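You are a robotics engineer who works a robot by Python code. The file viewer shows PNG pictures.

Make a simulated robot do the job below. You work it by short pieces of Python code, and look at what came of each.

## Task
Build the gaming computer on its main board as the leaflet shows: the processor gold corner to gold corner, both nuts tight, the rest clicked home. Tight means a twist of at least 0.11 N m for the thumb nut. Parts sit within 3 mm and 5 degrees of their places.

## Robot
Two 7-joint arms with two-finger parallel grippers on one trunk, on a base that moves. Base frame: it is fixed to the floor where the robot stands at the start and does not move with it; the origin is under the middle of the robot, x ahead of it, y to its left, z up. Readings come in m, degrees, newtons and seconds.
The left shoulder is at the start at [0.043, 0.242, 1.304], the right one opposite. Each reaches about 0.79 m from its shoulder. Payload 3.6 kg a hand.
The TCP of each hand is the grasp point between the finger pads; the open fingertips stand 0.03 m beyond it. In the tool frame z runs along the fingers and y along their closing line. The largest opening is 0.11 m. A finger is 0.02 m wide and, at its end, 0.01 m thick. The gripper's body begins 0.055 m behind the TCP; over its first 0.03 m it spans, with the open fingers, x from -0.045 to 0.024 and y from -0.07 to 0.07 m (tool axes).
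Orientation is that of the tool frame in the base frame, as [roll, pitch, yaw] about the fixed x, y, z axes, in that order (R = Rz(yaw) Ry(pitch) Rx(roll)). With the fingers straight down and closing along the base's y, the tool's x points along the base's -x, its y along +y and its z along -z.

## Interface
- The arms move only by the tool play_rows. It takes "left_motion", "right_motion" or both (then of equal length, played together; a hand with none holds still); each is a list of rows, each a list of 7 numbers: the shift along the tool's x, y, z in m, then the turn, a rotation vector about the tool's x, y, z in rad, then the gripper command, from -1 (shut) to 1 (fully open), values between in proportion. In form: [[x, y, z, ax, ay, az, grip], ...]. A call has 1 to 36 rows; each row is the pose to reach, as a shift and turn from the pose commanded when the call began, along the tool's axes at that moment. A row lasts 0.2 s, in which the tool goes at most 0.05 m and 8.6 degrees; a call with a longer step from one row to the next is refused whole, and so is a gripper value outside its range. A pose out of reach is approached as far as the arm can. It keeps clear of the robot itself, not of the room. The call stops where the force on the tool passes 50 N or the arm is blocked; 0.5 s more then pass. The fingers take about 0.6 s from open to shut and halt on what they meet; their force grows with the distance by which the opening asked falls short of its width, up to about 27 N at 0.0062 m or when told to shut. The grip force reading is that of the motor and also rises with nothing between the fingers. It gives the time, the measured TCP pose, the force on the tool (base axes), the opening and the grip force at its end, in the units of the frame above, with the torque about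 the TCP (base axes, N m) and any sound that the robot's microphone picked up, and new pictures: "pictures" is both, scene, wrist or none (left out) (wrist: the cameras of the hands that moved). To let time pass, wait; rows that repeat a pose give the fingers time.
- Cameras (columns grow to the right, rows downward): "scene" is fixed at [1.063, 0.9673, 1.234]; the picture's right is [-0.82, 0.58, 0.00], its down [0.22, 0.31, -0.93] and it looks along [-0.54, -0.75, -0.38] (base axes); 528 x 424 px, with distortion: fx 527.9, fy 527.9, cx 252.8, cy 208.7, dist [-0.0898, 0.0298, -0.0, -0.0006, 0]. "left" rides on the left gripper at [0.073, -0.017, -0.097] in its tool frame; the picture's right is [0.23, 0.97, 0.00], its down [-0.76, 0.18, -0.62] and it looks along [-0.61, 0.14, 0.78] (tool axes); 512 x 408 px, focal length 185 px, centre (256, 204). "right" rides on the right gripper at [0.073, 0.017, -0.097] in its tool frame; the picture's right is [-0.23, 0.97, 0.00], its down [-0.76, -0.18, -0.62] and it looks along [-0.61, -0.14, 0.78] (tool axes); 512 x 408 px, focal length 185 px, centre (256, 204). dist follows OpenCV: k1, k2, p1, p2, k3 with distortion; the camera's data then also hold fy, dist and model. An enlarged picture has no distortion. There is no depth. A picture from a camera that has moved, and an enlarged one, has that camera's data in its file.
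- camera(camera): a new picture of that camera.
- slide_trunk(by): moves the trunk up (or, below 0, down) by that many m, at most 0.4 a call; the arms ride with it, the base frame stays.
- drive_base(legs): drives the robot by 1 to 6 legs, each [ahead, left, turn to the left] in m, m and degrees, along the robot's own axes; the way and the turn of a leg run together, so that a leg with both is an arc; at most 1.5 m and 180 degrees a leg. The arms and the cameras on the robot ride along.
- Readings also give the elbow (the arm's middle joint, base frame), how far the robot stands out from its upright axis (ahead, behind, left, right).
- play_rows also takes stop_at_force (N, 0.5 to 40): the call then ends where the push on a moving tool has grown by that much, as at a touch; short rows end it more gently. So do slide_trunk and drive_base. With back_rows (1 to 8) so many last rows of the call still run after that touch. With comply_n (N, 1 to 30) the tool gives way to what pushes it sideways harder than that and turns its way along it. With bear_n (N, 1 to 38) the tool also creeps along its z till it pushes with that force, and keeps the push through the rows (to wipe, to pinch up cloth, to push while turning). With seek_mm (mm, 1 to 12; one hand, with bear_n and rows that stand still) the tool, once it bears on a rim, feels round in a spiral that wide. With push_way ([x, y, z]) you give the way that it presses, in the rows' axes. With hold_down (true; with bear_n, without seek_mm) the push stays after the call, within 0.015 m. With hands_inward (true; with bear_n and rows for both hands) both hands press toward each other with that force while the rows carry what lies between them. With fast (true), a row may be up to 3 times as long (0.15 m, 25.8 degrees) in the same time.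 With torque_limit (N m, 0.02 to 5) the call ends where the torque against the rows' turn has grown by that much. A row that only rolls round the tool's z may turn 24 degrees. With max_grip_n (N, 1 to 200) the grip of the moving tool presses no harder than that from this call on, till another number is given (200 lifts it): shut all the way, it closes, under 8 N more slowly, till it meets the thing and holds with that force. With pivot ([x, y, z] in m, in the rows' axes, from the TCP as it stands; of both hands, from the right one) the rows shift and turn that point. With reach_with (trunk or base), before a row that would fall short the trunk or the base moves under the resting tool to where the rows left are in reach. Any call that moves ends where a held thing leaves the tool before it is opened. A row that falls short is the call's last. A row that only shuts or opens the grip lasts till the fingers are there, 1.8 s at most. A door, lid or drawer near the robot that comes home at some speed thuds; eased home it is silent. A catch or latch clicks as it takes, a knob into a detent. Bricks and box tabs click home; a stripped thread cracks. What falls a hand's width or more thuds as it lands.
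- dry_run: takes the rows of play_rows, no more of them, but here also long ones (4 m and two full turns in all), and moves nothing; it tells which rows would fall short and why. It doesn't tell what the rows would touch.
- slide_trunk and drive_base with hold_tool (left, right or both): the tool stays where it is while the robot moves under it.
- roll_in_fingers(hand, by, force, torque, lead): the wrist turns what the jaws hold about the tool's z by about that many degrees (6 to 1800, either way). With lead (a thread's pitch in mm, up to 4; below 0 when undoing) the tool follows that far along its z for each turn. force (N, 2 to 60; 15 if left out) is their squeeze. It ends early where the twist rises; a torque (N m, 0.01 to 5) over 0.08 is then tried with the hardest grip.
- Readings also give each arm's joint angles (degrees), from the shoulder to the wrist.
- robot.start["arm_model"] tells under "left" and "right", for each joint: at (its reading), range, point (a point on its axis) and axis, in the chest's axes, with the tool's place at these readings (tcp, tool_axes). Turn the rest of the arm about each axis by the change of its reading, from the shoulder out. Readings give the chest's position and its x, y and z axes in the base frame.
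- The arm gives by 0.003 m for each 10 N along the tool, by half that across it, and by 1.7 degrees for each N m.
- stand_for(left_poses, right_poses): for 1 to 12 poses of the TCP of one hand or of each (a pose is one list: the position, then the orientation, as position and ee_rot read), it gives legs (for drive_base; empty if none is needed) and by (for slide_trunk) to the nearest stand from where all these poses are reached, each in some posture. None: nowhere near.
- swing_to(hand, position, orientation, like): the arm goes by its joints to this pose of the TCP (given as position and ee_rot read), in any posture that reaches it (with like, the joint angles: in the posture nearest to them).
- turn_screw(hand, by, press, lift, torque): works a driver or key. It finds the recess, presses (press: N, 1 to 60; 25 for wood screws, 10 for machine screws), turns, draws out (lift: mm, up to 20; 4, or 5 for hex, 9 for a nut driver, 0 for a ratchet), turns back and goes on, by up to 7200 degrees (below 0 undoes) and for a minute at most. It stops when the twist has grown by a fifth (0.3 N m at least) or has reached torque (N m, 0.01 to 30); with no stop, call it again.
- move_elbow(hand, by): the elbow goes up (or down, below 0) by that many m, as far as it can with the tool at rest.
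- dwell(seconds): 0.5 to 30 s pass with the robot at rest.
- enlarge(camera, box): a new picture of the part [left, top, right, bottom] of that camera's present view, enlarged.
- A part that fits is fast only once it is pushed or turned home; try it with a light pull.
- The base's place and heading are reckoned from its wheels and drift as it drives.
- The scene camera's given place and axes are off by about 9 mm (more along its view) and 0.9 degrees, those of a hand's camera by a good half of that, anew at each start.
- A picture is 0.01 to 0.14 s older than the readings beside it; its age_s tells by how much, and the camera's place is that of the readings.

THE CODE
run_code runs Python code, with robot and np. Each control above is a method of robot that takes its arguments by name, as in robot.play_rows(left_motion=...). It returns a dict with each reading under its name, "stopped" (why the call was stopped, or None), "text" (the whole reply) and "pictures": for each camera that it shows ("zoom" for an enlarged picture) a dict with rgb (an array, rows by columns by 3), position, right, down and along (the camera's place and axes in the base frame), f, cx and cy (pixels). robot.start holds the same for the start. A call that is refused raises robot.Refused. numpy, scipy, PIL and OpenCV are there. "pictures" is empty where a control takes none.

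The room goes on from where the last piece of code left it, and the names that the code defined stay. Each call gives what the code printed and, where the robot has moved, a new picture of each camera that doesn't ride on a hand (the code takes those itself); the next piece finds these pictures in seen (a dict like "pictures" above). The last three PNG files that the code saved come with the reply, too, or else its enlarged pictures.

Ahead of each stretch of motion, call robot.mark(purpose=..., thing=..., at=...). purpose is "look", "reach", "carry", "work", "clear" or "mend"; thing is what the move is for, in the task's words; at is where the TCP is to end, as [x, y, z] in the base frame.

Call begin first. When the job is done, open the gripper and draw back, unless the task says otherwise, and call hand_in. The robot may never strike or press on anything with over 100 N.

Request:
begin()

```text
The code runs in /workdir/runs/start0.
time_s: 0.0
left_position: [0.3625, 0.4168, 1.1061]
left_ee_rot: [-180.0, 0.0, -180.0]
left_contact_force: [0.1, -0.4, -0.3]
left_wrist_torque: [0.02, 0.03, 0.02]
left_gripper_width: 0.1101
left_grip_force: 0.0
left_joint angles: [40.8, 79.6, -34.0, 116.7, 124.9, -119.6, 73.1]
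left_elbow: [0.1055, 0.5469, 1.2597]
right_position: [0.2856, 0.0046, 1.0524]
right_ee_rot: [-179.9, 0.0, 179.9]
right_contact_force: [0.1, 0.2, 0.0]
right_wrist_torque: [-0.04, -0.03, 0.0]
right_gripper_width: 0.11
right_grip_force: 0.0
right_joint angles: [86.7, 11.6, -96.8, 119.9, -132.7, 104.4, -103.7]
right_elbow: [0.3546, -0.2757, 1.26]
trunk travel left (down, up): [-0.418, 0.345]
robot x, y, heading: [-0.001, -0.0032, 0.1]
stands out: [0.417, 0.27, 0.616, 0.339]
chest position: [0.022, -0.0013, 1.3082]
chest axes: [[0.998, 0.0, -0.063], [0.0, 1.0, -0.0002], [0.063, 0.0002, 0.998]]
at 0 s; pictures: scene
```

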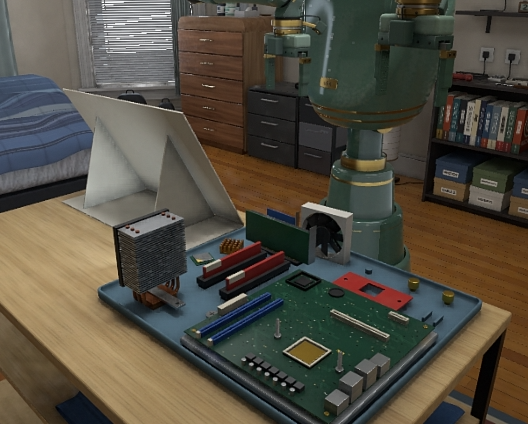

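```python
from PIL import Image
print(robot.start.keys())
for k,v in robot.start.items():
    if k not in('pictures','text'): print(k,v)
def save(p,name,scale=1):
    im=Image.fromarray(p['rgb'])
    if scale!=1: im=im.resize((int(im.width*scale),int(im.height*scale)),Image.LANCZOS)
    im.save(name)
def meta(p): return {k:v for k,v in p.items() if k!='rgb'}
L=robot.camera(camera='left'); R=robot.camera(camera='right')
print(L['text']); 
pl=L['pictures']['left']; pr=R['pictures']['right']
print(meta(pl),meta(pr), meta(robot.start['pictures']['scene']))
save(pl,'l.png',2); save(pr,'r.png',2)
z=robot.enlarge(camera='scene',box=[90,180,490,424]); save(z['pictures']['zoom'],'z.png')
print(meta(z['pictures']['zoom']), z['pictures']['zoom']['rgb'].shape)
```

```text
dict_keys(['stopped', 'text', 'time_s', 'left_position', 'left_ee_rot', 'left_contact_force', 'left_wrist_torque', 'left_gripper_width', 'left_grip_force', 'left_joint angles', 'left_elbow', 'right_position', 'right_ee_rot', 'right_contact_force', 'right_wrist_torque', 'right_gripper_width', 'right_grip_force', 'right_joint angles', 'right_elbow', 'trunk travel left (down, up)', 'robot x, y, heading', 'stands out', 'chest position', 'chest axes', 'pictures', 'arm_model'])
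stopped None
time_s 0.0
left_position [0.3625, 0.4168, 1.1061]
left_ee_rot [-180.0, 0.0, -180.0]
left_contact_force [0.1, -0.4, -0.3]
left_wrist_torque [0.02, 0.03, 0.02]
left_gripper_width 0.1101
left_grip_force 0.0
left_joint angles [40.8, 79.6, -34.0, 116.7, 124.9, -119.6, 73.1]
left_elbow [0.1055, 0.5469, 1.2597]
right_position [0.2856, 0.0046, 1.0524]
right_ee_rot [-179.9, 0.0, 179.9]
right_contact_force [0.1, 0.2, 0.0]
right_wrist_torque [-0.04, -0.03, 0.0]
right_gripper_width 0.11
right_grip_force 0.0
right_joint angles [86.7, 11.6, -96.8, 119.9, -132.7, 104.4, -103.7]
right_elbow [0.3546, -0.2757, 1.26]
trunk travel left (down, up) [-0.418, 0.345]
robot x, y, heading [-0.001, -0.0032, 0.1]
stands out [0.417, 0.27, 0.616, 0.339]
chest position [0.022, -0.0013, 1.3082]
chest axes [[0.998, 0.0, -0.063], [0.0, 1.0, -0.0002], [0.063, 0.0002, 0.998]]
arm_model {'left': {'at': [40.8, 79.64, -34.04, 116.67, 124.87, -119.6, 73.09], 'range': [[-66.0, 170.0], [-23.0, 147.0], [-147.0, 147.0], [2.0, 144.0], [-164.0, 164.0], [-164.0, 164.0], [-172.0, 172.0]], 'point': [[0.0197, 0.1734, -0.0037], [0.0197, 0.2414, -0.0037], [0.0307, 0.3335, -0.0164], [0.0852, 0.5454, -0.0425], [0.1776, 0.5208, -0.0285], [0.34, 0.4167, 0.0054], [0.3435, 0.4167, -0.0495]], 'axis': [[0.0, -1.0, -0.0002], [0.7567, -0.0001, 0.6537], [-0.1176, -0.9837, 0.1359], [0.1092, -0.1488, -0.9828], [-0.8292, 0.5316, -0.1727], [-0.8583, -0.2529, 0.4466], [-0.0633, -0.0007, 0.998]], 'slides': [False, False, False, False, False, False, False], 'tcp': [0.352, 0.4168, -0.1843], 'tool_axes': [[-0.998, -0.0007, -0.0633], [-0.0007, 1.0, 0.0006], [0.0633, 0.0007, -0.998]]}, 'right': {'at': [86.74, 11.58, -96.75, 119.94, -132.71, 104.42, -103.73], 'range': [[-66.0, 170.0], [-23.0, 147.0], [-147.0, 147.0], [2.0, 144.0], [-164.0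, 164.0], [-164.0, 164.0], [-172.0, 172.0]], 'point': [[0.0197, -0.1739, -0.0038], [0.0197, -0.242, -0.0038], [0.1113, -0.2608, -0.009], [0.3305, -0.2762, -0.0249], [0.3284, -0.1802, -0.0358], [0.2654, 0.0045, -0.0522], [0.2689, 0.0045, -0.1071]], 'axis': [[0.0, -1.0, -0.0002], [-0.0566, 0.0002, -0.9984], [0.9781, -0.2006, -0.0554], [0.0797, 0.115, 0.9902], [-0.3215, 0.9432, -0.0837], [-0.8079, 0.2059, -0.5521], [0.063, 0.0003, -0.998]], 'slides': [False, False, False, False, False, False, False], 'tcp': [0.2774, 0.0046, -0.2418], 'tool_axes': [[-0.998, 0.0003, -0.063], [0.0002, 1.0, 0.0003], [0.063, 0.0003, -0.998]]}}
taken
{'position': array([0.2898, 0.4004, 1.2047]), 'right': array([-2.282e-01,  9.736e-01,  9.000e-04]), 'down': array([0.7614, 0.1779, 0.6234]), 'along': array([ 0.6067,  0.1429, -0.782 ]), 'f': 185.4, 'cx': 256.0, 'cy': 204.0, 'age_s': 0.021} {'position': array([0.2111, 0.0222, 1.1496]), 'right': array([ 2.271e-01,  9.739e-01, -2.000e-04]), 'down': array([ 0.7616, -0.1774,  0.6233]), 'along': array([ 0.607 , -0.1417, -0.782 ]), 'f': 185.4, 'cx': 256.0, 'cy': 204.0, 'age_s': 0.021} {'position': array([1.063 , 0.9673, 1.234 ]), 'right': array([-0.8151,  0.5794,  0.    ]), 'down': array([ 0.2187,  0.3077, -0.926 ]), 'along': array([-0.5365, -0.7548, -0.3775]), 'f': 527.9, 'cx': 252.8, 'cy': 208.7, 'fy': 527.9, 'dist': array([-0.0898,  0.0298, -0.    , -0.0006,  0.    ]), 'model': 'radial', 'age_s': 0.018}
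{'position': array([1.063 , 0.9673, 1.234 ]), 'right': array([-0.8151,  0.5794,  0.    ]), 'down': array([ 0.2187,  0.3077, -0.926 ]), 'along': array([-0.5365, -0.7548, -0.3775]), 'f': 677.5, 'cx': 213.4, 'cy': 126.1, 'age_s': 0.018} (425, 528, 3)
at 0 s; pictures: l.png, r.png, z.png
```

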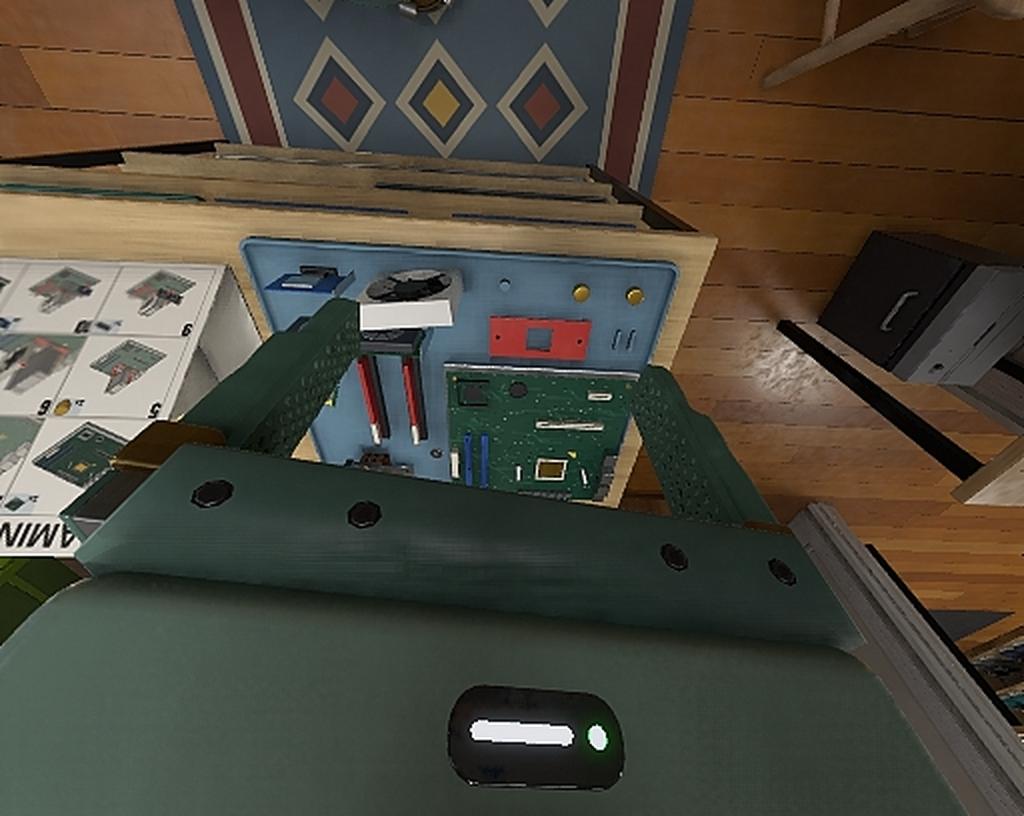

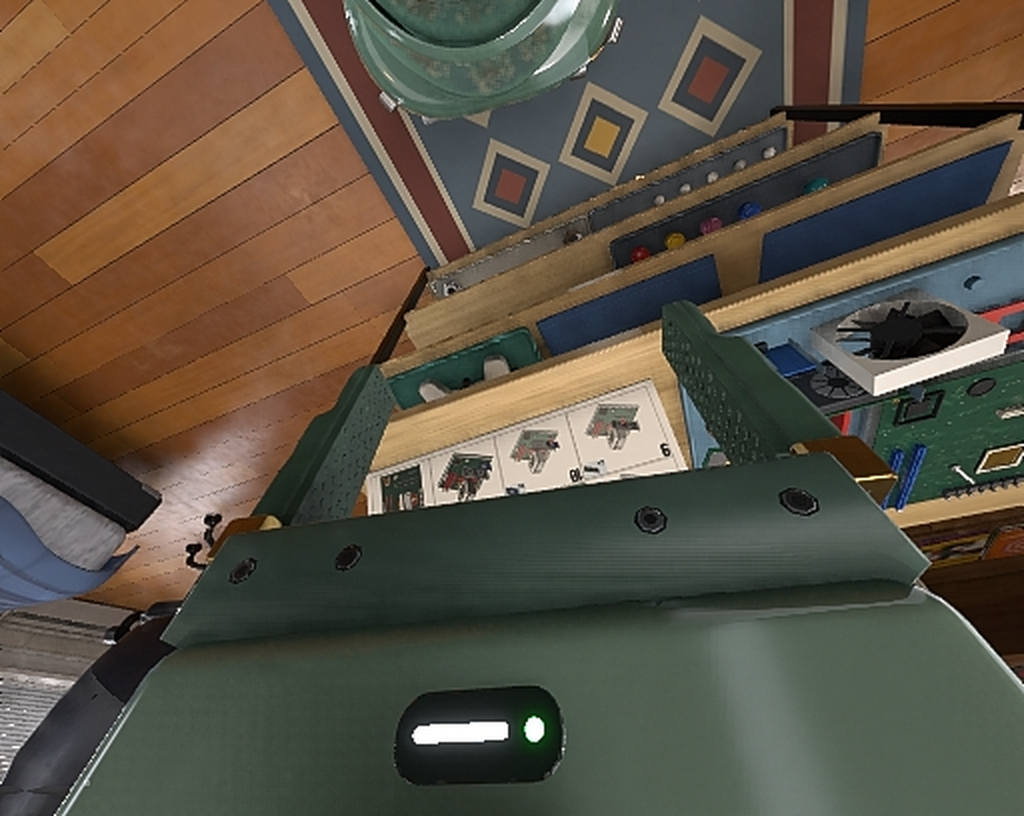

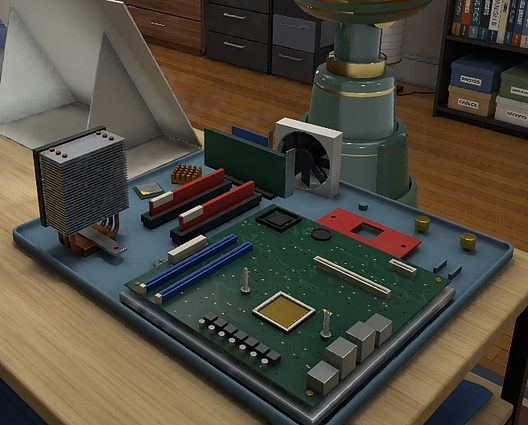

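```python
def zoom(cam,box,name,rot=0,scale=2):
    z=robot.enlarge(camera=cam,box=box)['pictures']['zoom']
    im=Image.fromarray(z['rgb'])
    if rot: im=im.rotate(rot,expand=True)
    im=im.resize((int(im.width*scale),int(im.height*scale)),Image.LANCZOS)
    im.save(name); return z
z1=zoom('left',[0,120,130,290],'a.png',180)
z2=zoom('left',[110,105,350,265],'b.png',180)
z3=zoom('right',[175,180,355,270],'c.png',180)
print(z1['rgb'].shape,z2['rgb'].shape)
```

```text
(408, 512, 3) (408, 512, 3)
at 0 s; pictures: a.png, b.png, c.png
```

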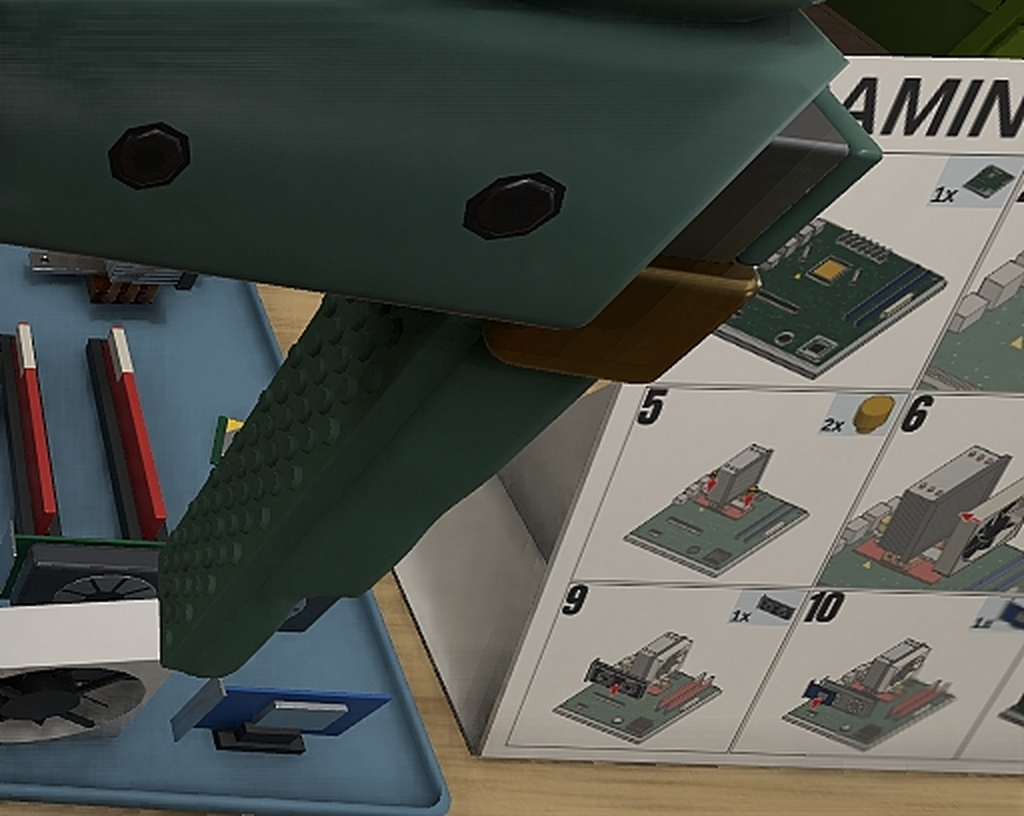

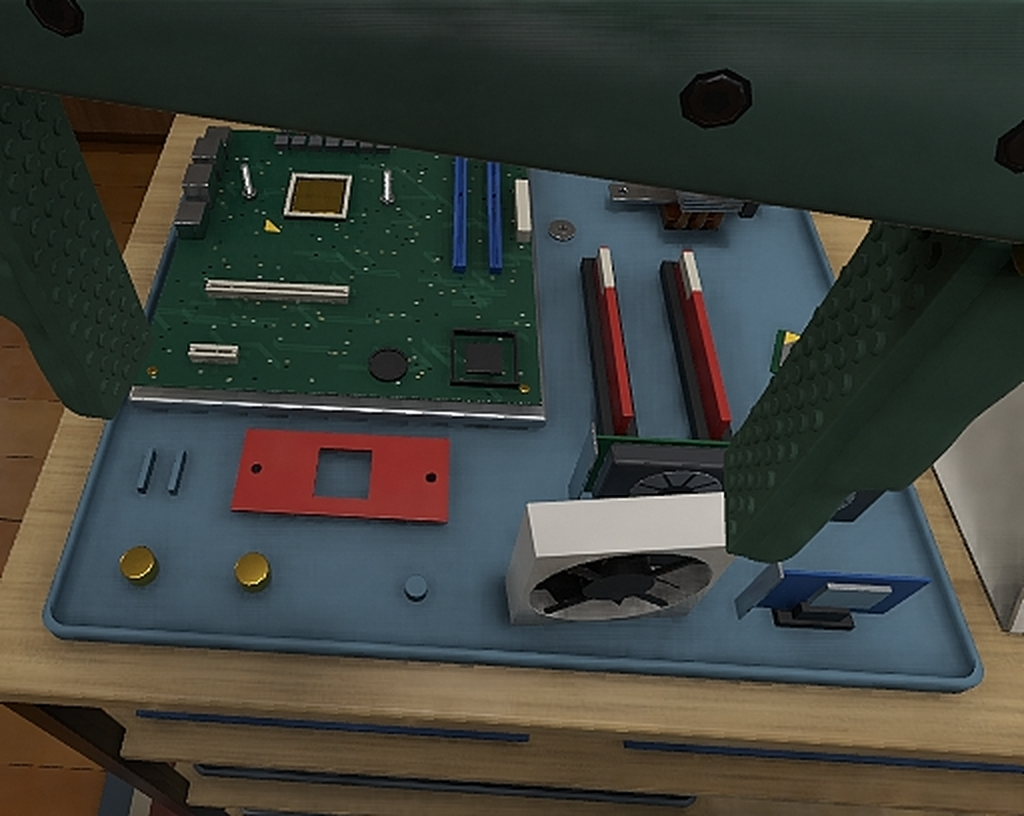

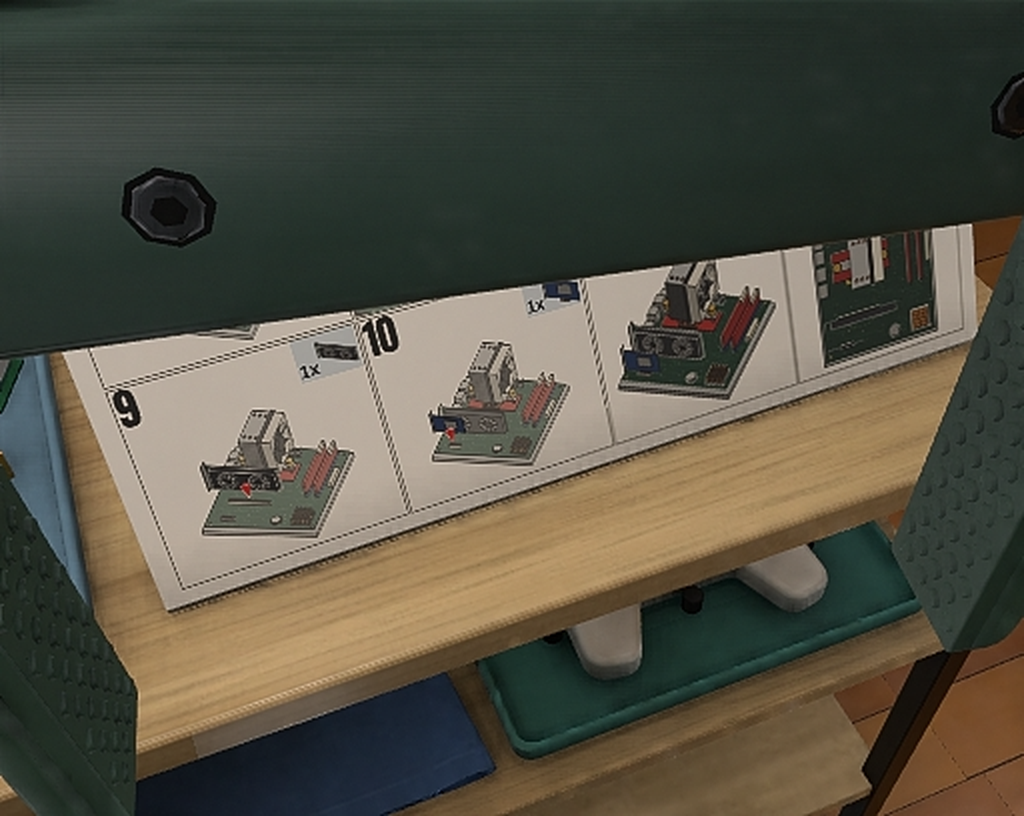

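```python
import cv2
from scipy.spatial.transform import Rotation as Rot
def ray(p,u,v):
    if 'dist' in p and p['dist'] is not None:
        K=np.array([[p['f'],0,p['cx']],[0,p.get('fy',p['f']),p['cy']],[0,0,1.]])
        x,y=cv2.undistortPoints(np.array([[[u,v]]],float),K,np.array(p['dist'],float))[0,0]
    else:
        x=(u-p['cx'])/p['f']; y=(v-p['cy'])/p['f']
    d=x*np.array(p['right'])+y*np.array(p['down'])+np.array(p['along'])
    return np.array(p['position'],float),d/np.linalg.norm(d)
def tri(*obs):
    A=np.zeros((3,3));b=np.zeros(3);rs=[]
    for p,u,v in obs:
        o,d=ray(p,u,v);M=np.eye(3)-np.outer(d,d);A+=M;b+=M@o;rs.append((o,d,M))
    X=np.linalg.solve(A,b)
    return X,[round(float(np.linalg.norm(M@(X-o))),4) for o,d,M in rs]
def onz(p,u,v,z):
    o,d=ray(p,u,v);return o+d*(z-o[2])/d[2]
def proj(p,X):
    d=np.array(X,float)-np.array(p['position'])
    x=d@np.array(p['right'])/(d@np.array(p['along']));y=d@np.array(p['down'])/(d@np.array(p['along']))
    if 'dist' in p and p['dist'] is not None:
        k1,k2,p1,p2,k3=p['dist'];r2=x*x+y*y;s=1+k1*r2+k2*r2*r2+k3*r2**3
        x,y=x*s+2*p1*x*y+p2*(r2+2*x*x),y*s+p1*(r2+2*y*y)+2*p2*x*y
    return np.array([x*p['f']+p['cx'],y*p.get('fy',p['f'])+p['cy']])
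np.set_printoptions(precision=4,suppress=True)
S0=robot.start['pictures']['scene']
print(tri((pl,581/2,292/2),(S0,413,282)))
print(tri((pl,635/2,294/2),(S0,448,294)))
print(tri((pl,551/2,469/2),(S0,307,351)))
print('leaflet corner',tri((pl,222/2,264/2),(pr,651/2,380/2),(S0,243,224)))
zs1=zoom('scene',[180,200,380,360],'a.png')
zs2=zoom('scene',[280,240,490,409],'b.png')
zs3=zoom('scene',[90,190,260,326],'c.png')
```

```text
(array([0.4226, 0.5124, 0.8032]), [0.002, 0.002])
(array([0.4107, 0.5712, 0.8048]), [0.0021, 0.0021])
(array([0.6916, 0.559 , 0.8169]), [0.0028, 0.0028])
leaflet corner (array([0.4891, 0.1238, 0.7861]), [0.0036, 0.0021, 0.0026])
at 0 s; pictures: a.png, b.png, c.png
```

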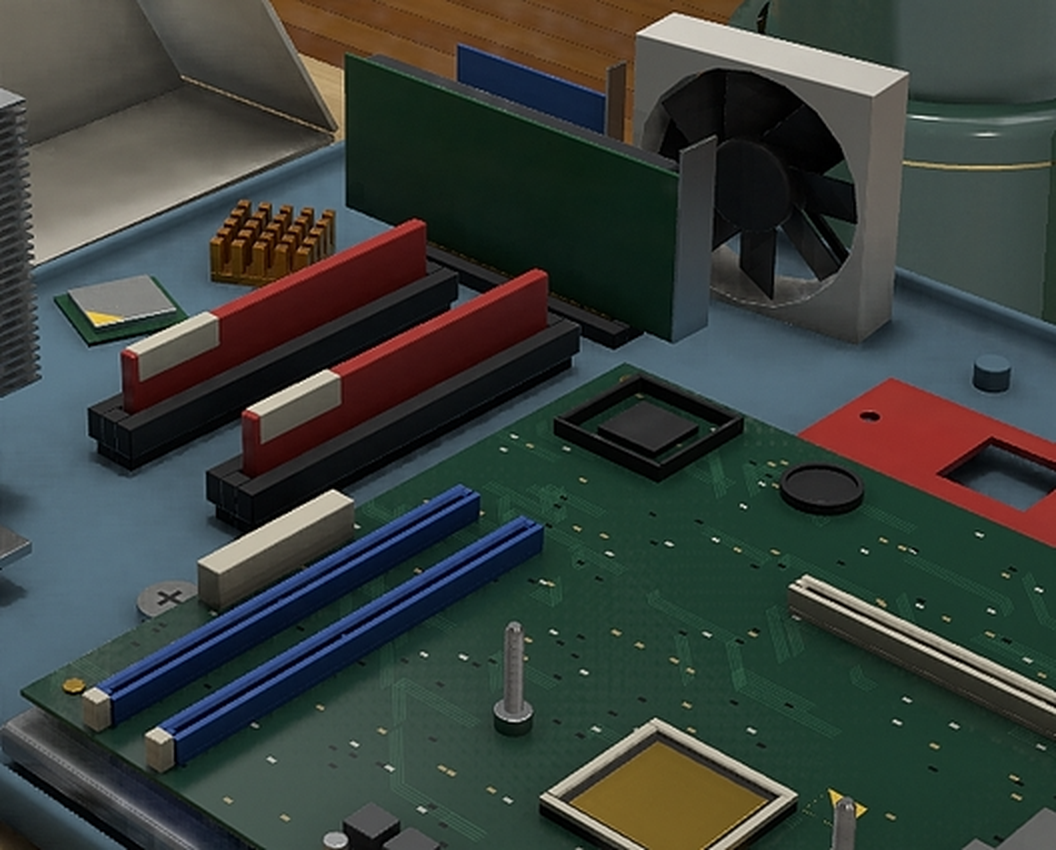

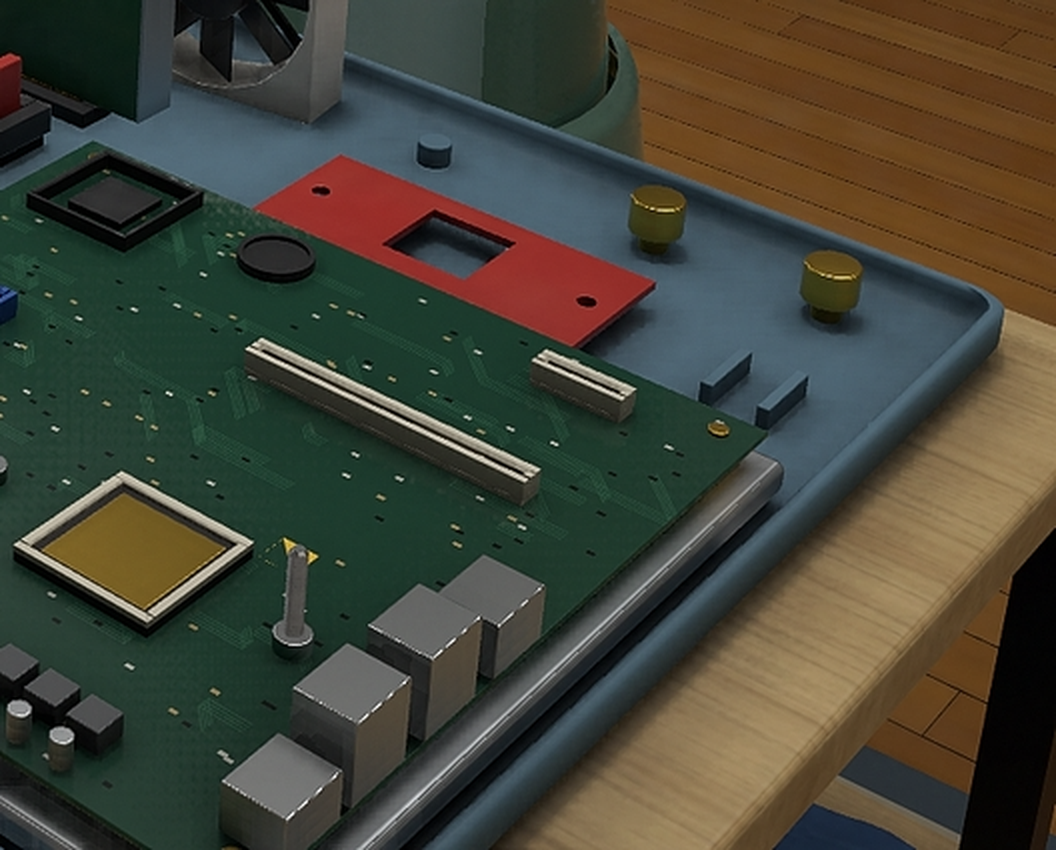

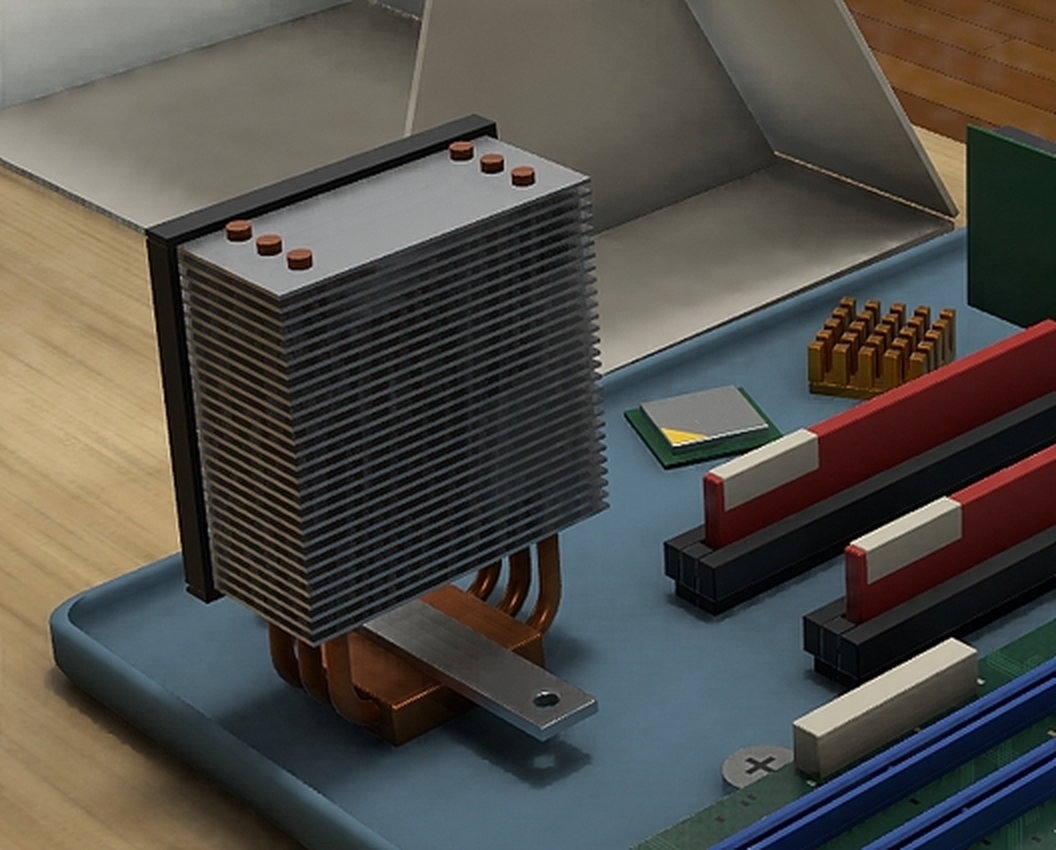

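```python
A=onz(pr,651/2,380/2,0.783);B=onz(pr,368/2,476/2,0.783);print(A,B,np.linalg.norm(A-B))
e=(B-A)/np.linalg.norm(B-A);print(e)
def onplane(p,u,v,P,n):
    o,d=ray(p,u,v);return o+d*((P-o)@n)/(d@n)
print(onplane(S0,185,113,A,e),onplane(S0,64,88,B,e))
for nm,uv in dict(c1=(100,293),c2=(483,305),c3=(247,225)).items(): print(nm,onz(S0,*uv,0.79))
print('tray',onz(pl,243/2,240/2,.79),onz(pl,680/2,265/2,.79))
print('table front',onz(pl,0,193/2,.78),onz(pl,717/2,238/2,.78))
print('cooler top',tri((zs3,380/2,205/2),(S0,150,221)))
print(onz(zs3,450/2,690/2,0.79), onz(zs3,705/2,415/2,0.79),onz(zs3,880/2,365/2,0.79))
```

```text
[0.4917 0.1269 0.783 ] [ 0.5727 -0.2812  0.783 ] 0.4160063349589556
[ 0.1947 -0.9809 -0.    ]
[0.6305 0.1544 1.0422] [ 0.7203 -0.2519  1.0429]
c1 [0.8412 0.2302 0.79  ]
c2 [0.3697 0.6122 0.79  ]
c3 [0.4936 0.1455 0.79  ]
tray [0.4562 0.1497 0.79  ] [0.3749 0.6095 0.79  ]
table front [ 0.468  -0.0836  0.78  ] [0.3421 0.639  0.78  ]
cooler top (array([1.063 , 0.9673, 1.234 ]), [0.0, 0.0])
[0.7702 0.3099 0.79  ] [0.641  0.2168 0.79  ] [0.5806 0.2192 0.79  ]
at 0 s; pictures: none, as the robot has not moved
```

```python
state={}
def upd(r):
    for k,v in r.items():
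        if k not in('pictures','text'): state[k]=v
    return r
upd(robot.start)
def RM(e): return Rot.from_euler('xyz',e,degrees=True).as_matrix()
def EU(R): return Rot.from_matrix(R).as_euler('xyz',degrees=True)
def pose(h): return np.array(state[h+'_position'],float),RM(state[h+'_ee_rot'])
def Rz(a): return Rot.from_euler('z',a,degrees=True).as_matrix()
def Ry(a): return Rot.from_euler('y',a,degrees=True).as_matrix()
def Rx(a): return Rot.from_euler('x',a,degrees=True).as_matrix()
DOWN=np.diag([-1.,1,-1])
def Rd(yaw,pitch=0,roll=0): return Rz(yaw)@DOWN@Ry(-pitch)@Rx(roll)   # pitch>0: fingers lean forward
camT={}
for h,p in(('left',pl),('right',pr)):
    P,Rm=pose(h)
    camT[h]=dict(t=Rm.T@(p['position']-P),R=Rm.T@np.stack([p['right'],p['down'],p['along']],1))
    print(camT[h])
def camat(h,P,Rm):
    C=Rm@camT[h]['R']
    return dict(position=P+Rm@camT[h]['t'],right=C[:,0],down=C[:,1],along=C[:,2],f=185.4,cx=256,cy=204)
LT=np.array([0.6305,0.1544,1.0422]);RT=np.array([0.7203,-0.2519,1.0429])
quad=[A,B,B+(RT-B)*.86,A+(LT-A)*.86]
img=pr['rgb'].copy()
for col,(P,Rm) in zip([(255,0,0),(255,255,0),(0,255,255)],[(np.array([0.34,-0.08,1.10]),Rd(8,45)),(np.array([0.36,-0.1,1.08]),Rd(15,52,-5)),(np.array([0.33,-0.1,1.06]),Rd(15,55,-8))]):
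    c=camat('right',P,Rm);q=np.array([proj(c,x) for x in quad]);print(q.round())
    cv2.polylines(img,[q.astype(np.int32)],True,col,1)
Image.fromarray(img).resize((1024,816)).save('a.png')
```

```text
{'t': array([ 0.0727, -0.0164, -0.0986]), 'R': array([[ 0.2282, -0.7614, -0.6067],
       [ 0.9736,  0.1779,  0.1429],
       [-0.0009, -0.6234,  0.782 ]])}
{'t': array([ 0.0745,  0.0173, -0.0972]), 'R': array([[-0.2254, -0.7619, -0.6072],
       [ 0.9743, -0.1772, -0.1393],
       [-0.0015, -0.623 ,  0.7822]])}
[[349.  11.]
 [141.  86.]
 [188. 196.]
 [356. 159.]]
[[333.  -3.]
 [ 83.  57.]
 [157. 196.]
 [334. 153.]]
[[315.  17.]
 [ 75.  74.]
 [153. 203.]
 [319. 158.]]
at 0 s; pictures: a.png
```

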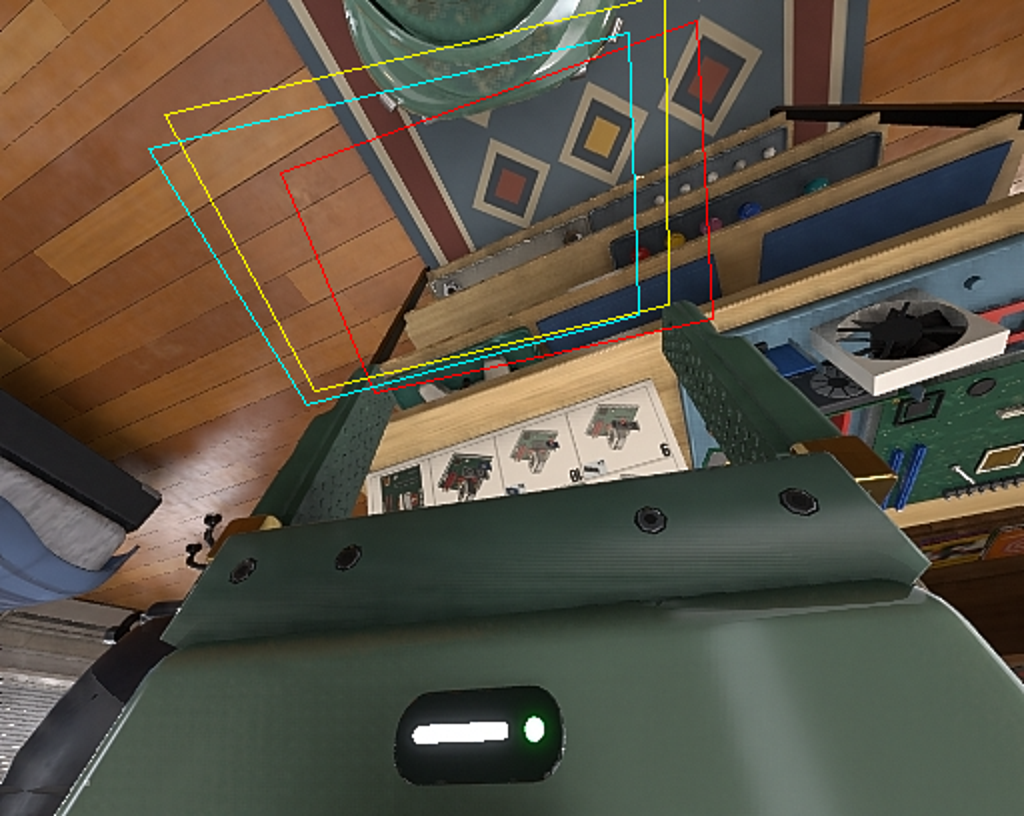

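```python
from scipy.spatial.transform import Slerp
from scipy.interpolate import PchipInterpolator
def g_of(w): return float(np.clip(2*w/0.11-1,-1,1))
cmd={'left':1.0,'right':1.0}
def path(h,wps,v=0.04,w=7.0,start=None,g0=None,round_r=0.03,ease=True):
    """wps: list of (P,R,grip or None). returns list of absolute (P,R,g) sampled for rows, corners rounded"""
    P0,R0=start if start is not None else pose(h)
    Ps=[P0]+[np.array(x[0],float) for x in wps];Rs=[R0]+[x[1] for x in wps]
    gs=[cmd[h] if g0 is None else g0]
    for x in wps: gs.append(gs[-1] if len(x)<3 or x[2] is None else x[2])
    # dense polyline
    T=[0]
    for i in range(1,len(Ps)):
        a=np.degrees(Rot.from_matrix(Rs[i-1].T@Rs[i]).magnitude())
        vi=wps[i-1][3] if len(wps[i-1])>3 else v
        T.append(T[-1]+max(np.linalg.norm(Ps[i]-Ps[i-1])/vi,a/w,0.3))
    T=np.array(T);sl=Slerp(T,Rot.from_matrix(np.array(Rs)));Ps=np.array(Ps)
    def at(t):
        p=np.array([np.interp(t,T,Ps[:,k]) for k in range(3)])
        for i in range(1,len(T)-1):   # round corners
            v0=(Ps[i]-Ps[i-1])/(T[i]-T[i-1]);v1=(Ps[i+1]-Ps[i])/(T[i+1]-T[i])
            d=min(round_r/max(np.linalg.norm(v0),np.linalg.norm(v1),1e-6),(T[i]-T[i-1])/2,(T[i+1]-T[i])/2)
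            if abs(t-T[i])<d: p=p+(v1-v0)*(d-abs(t-T[i]))**2/(4*d)
        return p,sl(np.clip(t,0,T[-1])).as_matrix(),float(np.interp(t,T,gs))
    n=int(np.ceil(T[-1]))+(2 if ease and T[-1]>2 else 0);n=max(n,1)
    wt=np.ones(n)
    if ease and n>4: wt[0]=.45;wt[1]=.85;wt[-1]=.3;wt[-2]=.7
    ts=np.cumsum(wt)/wt.sum()*T[-1]
    return [at(t) for t in ts]
def torows(h,ab,start=None):
    P0,R0=start if start is not None else pose(h)
    return [list(map(float,R0.T@(P-P0)))+list(map(float,Rot.from_matrix(R0.T@Rm).as_rotvec()))+[float(g)] for P,Rm,g in ab]
def show(r,h):
    print(h,'t',r['time_s'],'stopped',r['stopped'],'P',r[h+'_position'],'rot',r[h+'_ee_rot'],'F',r[h+'_contact_force'],'T',r[h+'_wrist_torque'],'w',r[h+'_gripper_width'],'gf',r[h+'_grip_force'])
def play(h,ab,verbose=False,**kw):
    rows=torows(h,ab)
    r=upd(robot.play_rows(**{h+'_motion':rows},**kw));cmd[h]=rows[-1][6]
    if verbose: print(r['text'])
    else: show(r,h)
    return r
def dry(h,ab):
    r=robot.dry_run(**{h+'_motion':torows(h,ab)});print(r['text']);return r
tgt=np.array([0.385,-0.085,1.075]);Rt=Rd(12,51,-4)
ab=path('right',[(tgt,Rt)]);print(len(ab))
r=dry('right',ab)
c=camat('right',tgt,Rt);print(np.array([proj(c,x) for x in quad]).round())
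```

```text
10
right hand would fall short: row 8, 9, 10 (row 8: joint 5 at its end (1 is at the shoulder); short by 0.014 m and 6.0 degrees; another posture of the arm reaches the last pose; with reach_with the robot looks for a place from which the rows are in reach)
[[347. -25.]
 [ 81.  56.]
 [159. 197.]
 [347. 152.]]
at 0 s; pictures: scene
```

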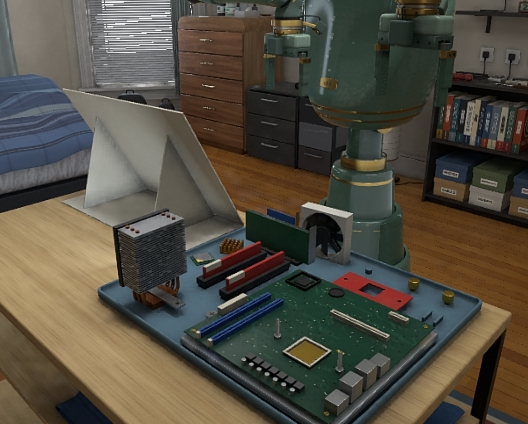

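```python
for tgt,Rt in [((0.38,-0.05,1.07),Rd(8,47,0)),((0.38,-0.04,1.06),Rd(12,48,-6)),((0.40,-0.03,1.05),Rd(14,47,-8)),((0.38,-0.05,1.07),Rd(22,48,-14)),((0.38,-0.06,1.07),Rd(0,45,5))]:
    tgt=np.array(tgt);ab=path('right',[(tgt,Rt)]);r=dry('right',ab)
    c=camat('right',tgt,Rt);print(np.array([proj(c,x) for x in quad]).round().tolist())
```

```text
every row is in reach
[[347.0, -11.0], [108.0, 81.0], [170.0, 204.0], [354.0, 164.0]]
right hand would fall short: row 8, 9, 10 (row 8: joint 5 at its end (1 is at the shoulder); short by 0.006 m and 3.0 degrees; another posture of the arm reaches the last pose; with reach_with the robot looks for a place from which the rows are in reach)
[[309.0, 10.0], [56.0, 84.0], [138.0, 218.0], [324.0, 170.0]]
right hand would fall short: row 8, 9, 10 (row 8: joint 5 at its end (1 is at the shoulder); short by 0.009 m and 4.0 degrees; another posture of the arm reaches the last pose; with reach_with the robot looks for a place from which the rows are in reach)
[[299.0, 13.0], [18.0, 82.0], [116.0, 231.0], [317.0, 177.0]]
right hand would fall short: row 8, 9, 10, 11 (row 8: joint 5 at its end (1 is at the shoulder); short by 0.004 m and 2.0 degrees; another posture of the arm reaches the last pose; with reach_with the robot looks for a place from which the rows are in reach)
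[[266.0, 34.0], [-50.0, 62.0], [76.0, 238.0], [285.0, 175.0]]
every row is in reach
[[401.0, -40.0], [160.0, 90.0], [207.0, 200.0], [404.0, 163.0]]
at 0 s; pictures: scene
```

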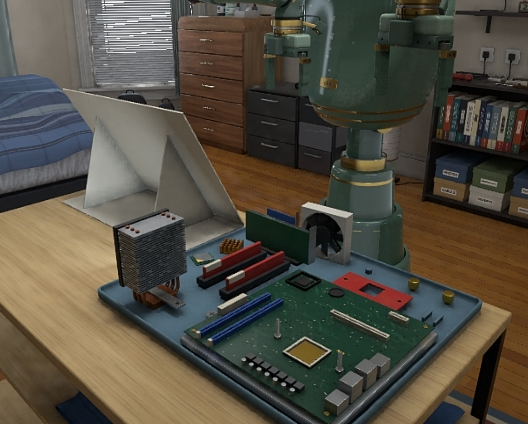

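```python
tgt=np.array([0.38,-0.05,1.07]);Rt=Rd(9,46,-1)
robot.mark(purpose='look',thing='leaflet',at=tgt.tolist())
r=play('right',path('right',[(tgt,Rt)]),pictures='wrist',verbose=True)
pr2=r['pictures']['right'];print(meta(pr2))
Image.fromarray(pr2['rgb']).rotate(180).resize((1024,816),Image.LANCZOS).save('a.png')
```

```text
time_s: 2.5
left_position: [0.3646, 0.4173, 1.1084]
left_ee_rot: [-180.0, -0.1, -180.0]
left_contact_force: [0.9, 0.5, 0.2]
left_wrist_torque: [0.0, 0.03, -0.05]
left_gripper_width: 0.1101
left_grip_force: 0.1
left_joint angles: [41.2, 79.5, -34.1, 116.5, 125.4, -120.2, 73.4]
left_elbow: [0.1074, 0.544, 1.2598]
right_position: [0.3816, -0.048, 1.073]
right_ee_rot: [179.2, 45.8, -170.9]
right_contact_force: [-0.3, 0.0, -0.9]
right_wrist_torque: [0.01, 0.04, 0.03]
right_gripper_width: 0.11
right_grip_force: 0.1
right_joint angles: [135.6, -16.6, -146.8, 135.1, -164.4, 65.7, -31.2]
right_elbow: [0.2748, -0.1404, 1.482]
right joints allow a turn about the tool's z of: [0.0, 0.0]
trunk travel left (down, up): [-0.418, 0.345]
robot x, y, heading: [-0.001, -0.0033, 0.1]
stands out: [0.419, 0.27, 0.616, 0.308]
chest position: [0.0231, -0.0005, 1.3093]
chest axes: [[0.998, -0.0002, -0.0629], [0.0002, 1.0, 0.0002], [0.0629, -0.0002, 0.998]]
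{'position': array([ 0.259 , -0.0525,  1.0894]), 'right': array([-0.0044,  0.9853,  0.1709]), 'down': array([ 0.113 , -0.1693,  0.9791]), 'along': array([ 0.9936,  0.0236, -0.1106]), 'f': 185.4, 'cx': 256.0, 'cy': 204.0, 'age_s': 0.026}
at 2 s; pictures: scene, a.png
```

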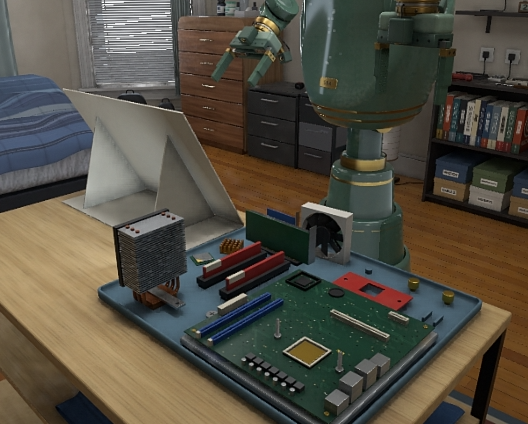

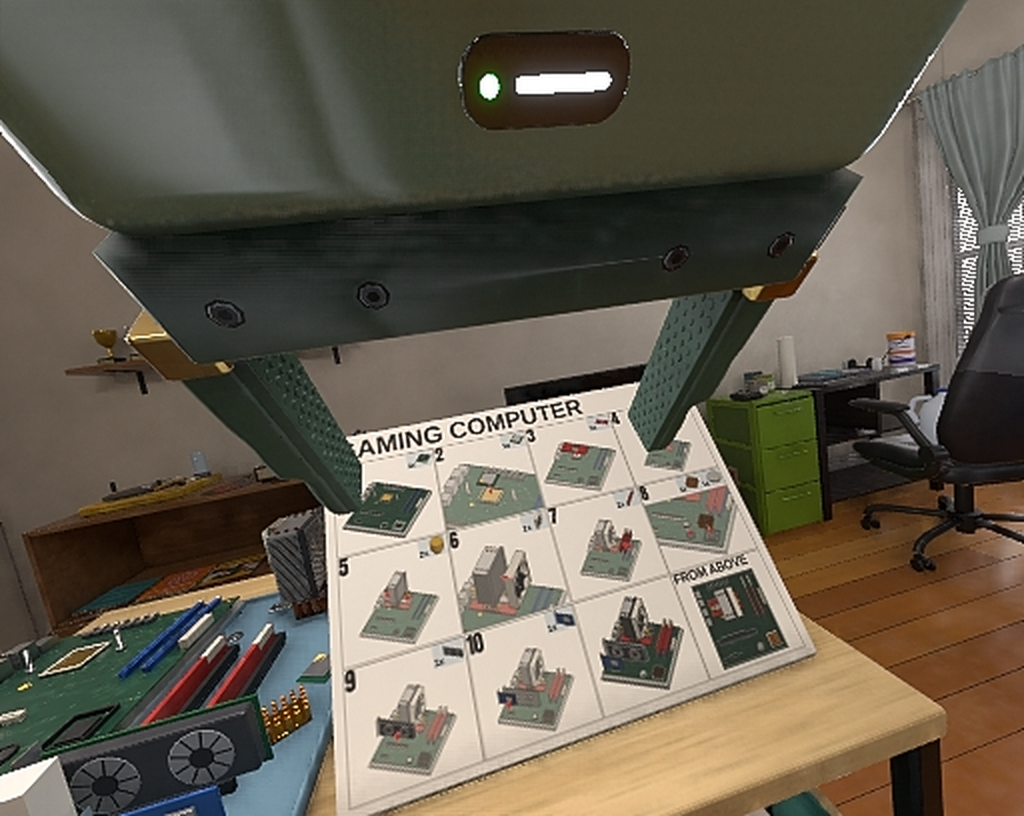

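```python
def zr(cam,box2,name,scale=2):
    # box given in the 2x rotated picture
    l,t,r_,b=box2
    return zoom(cam,[512-r_/2,408-b/2,512-l/2,408-t/2],name,180,scale)
_=zr('right',[400,410,570,545],'a.png');_=zr('right',[525,400,715,530],'b.png');_=zr('right',[400,505,580,650],'c.png')
```

```text
at 2 s; pictures: a.png, b.png, c.png
```

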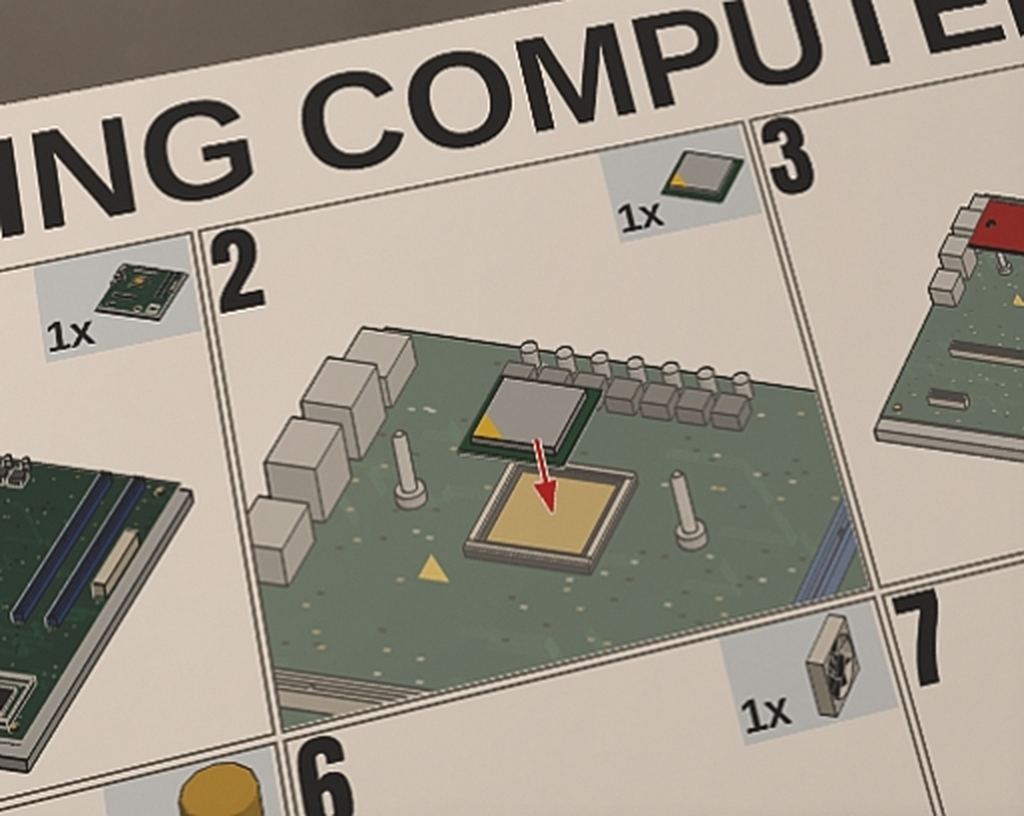

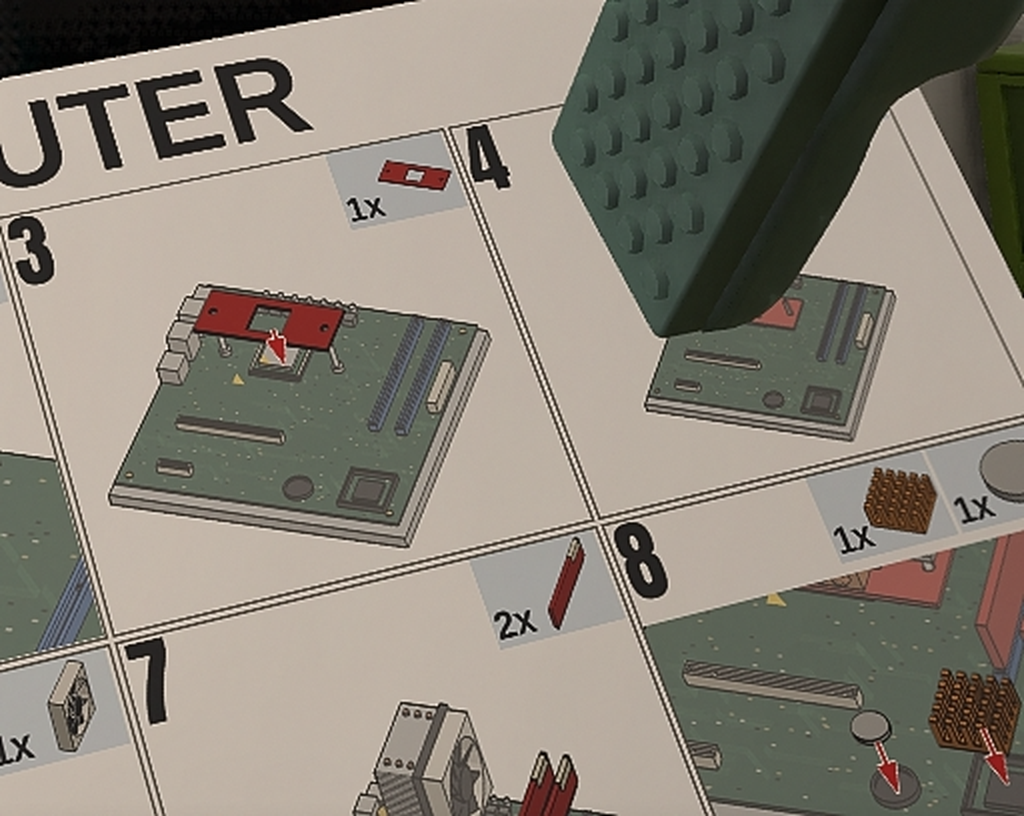

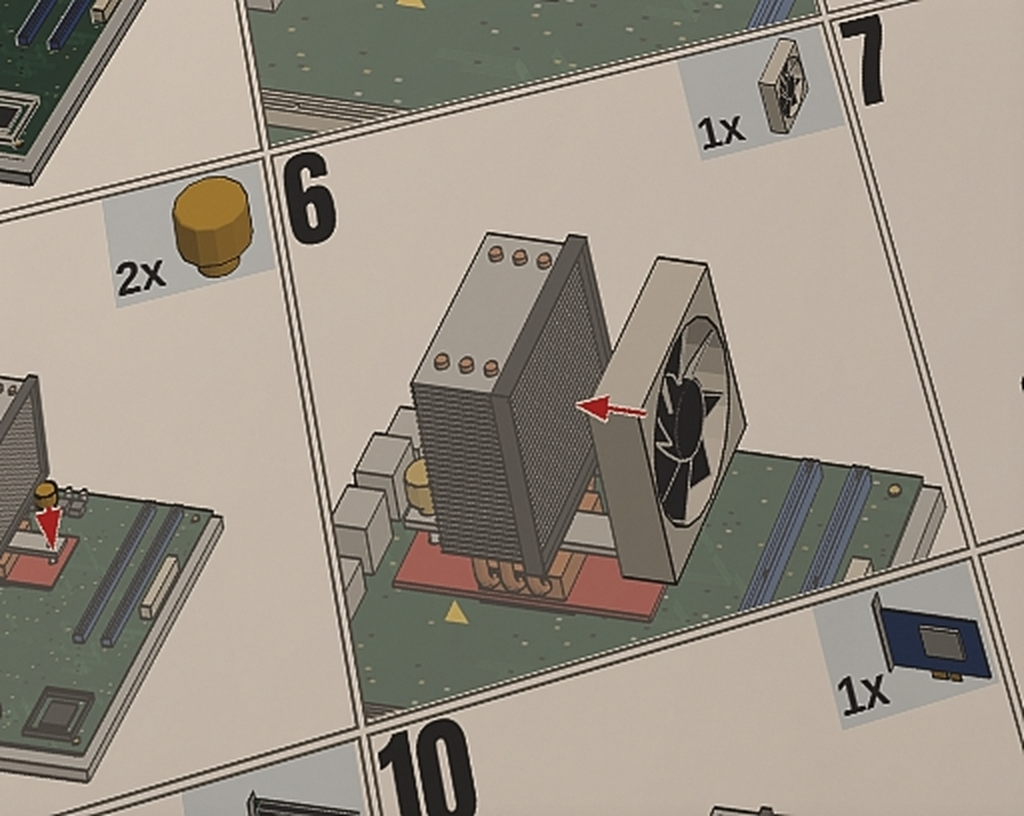

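```python
_=zr('right',[565,460,745,600],'a.png');_=zr('right',[590,545,810,705],'b.png');_=zr('right',[345,600,595,800],'c.png')
```

```text
at 2 s; pictures: a.png, b.png, c.png
```

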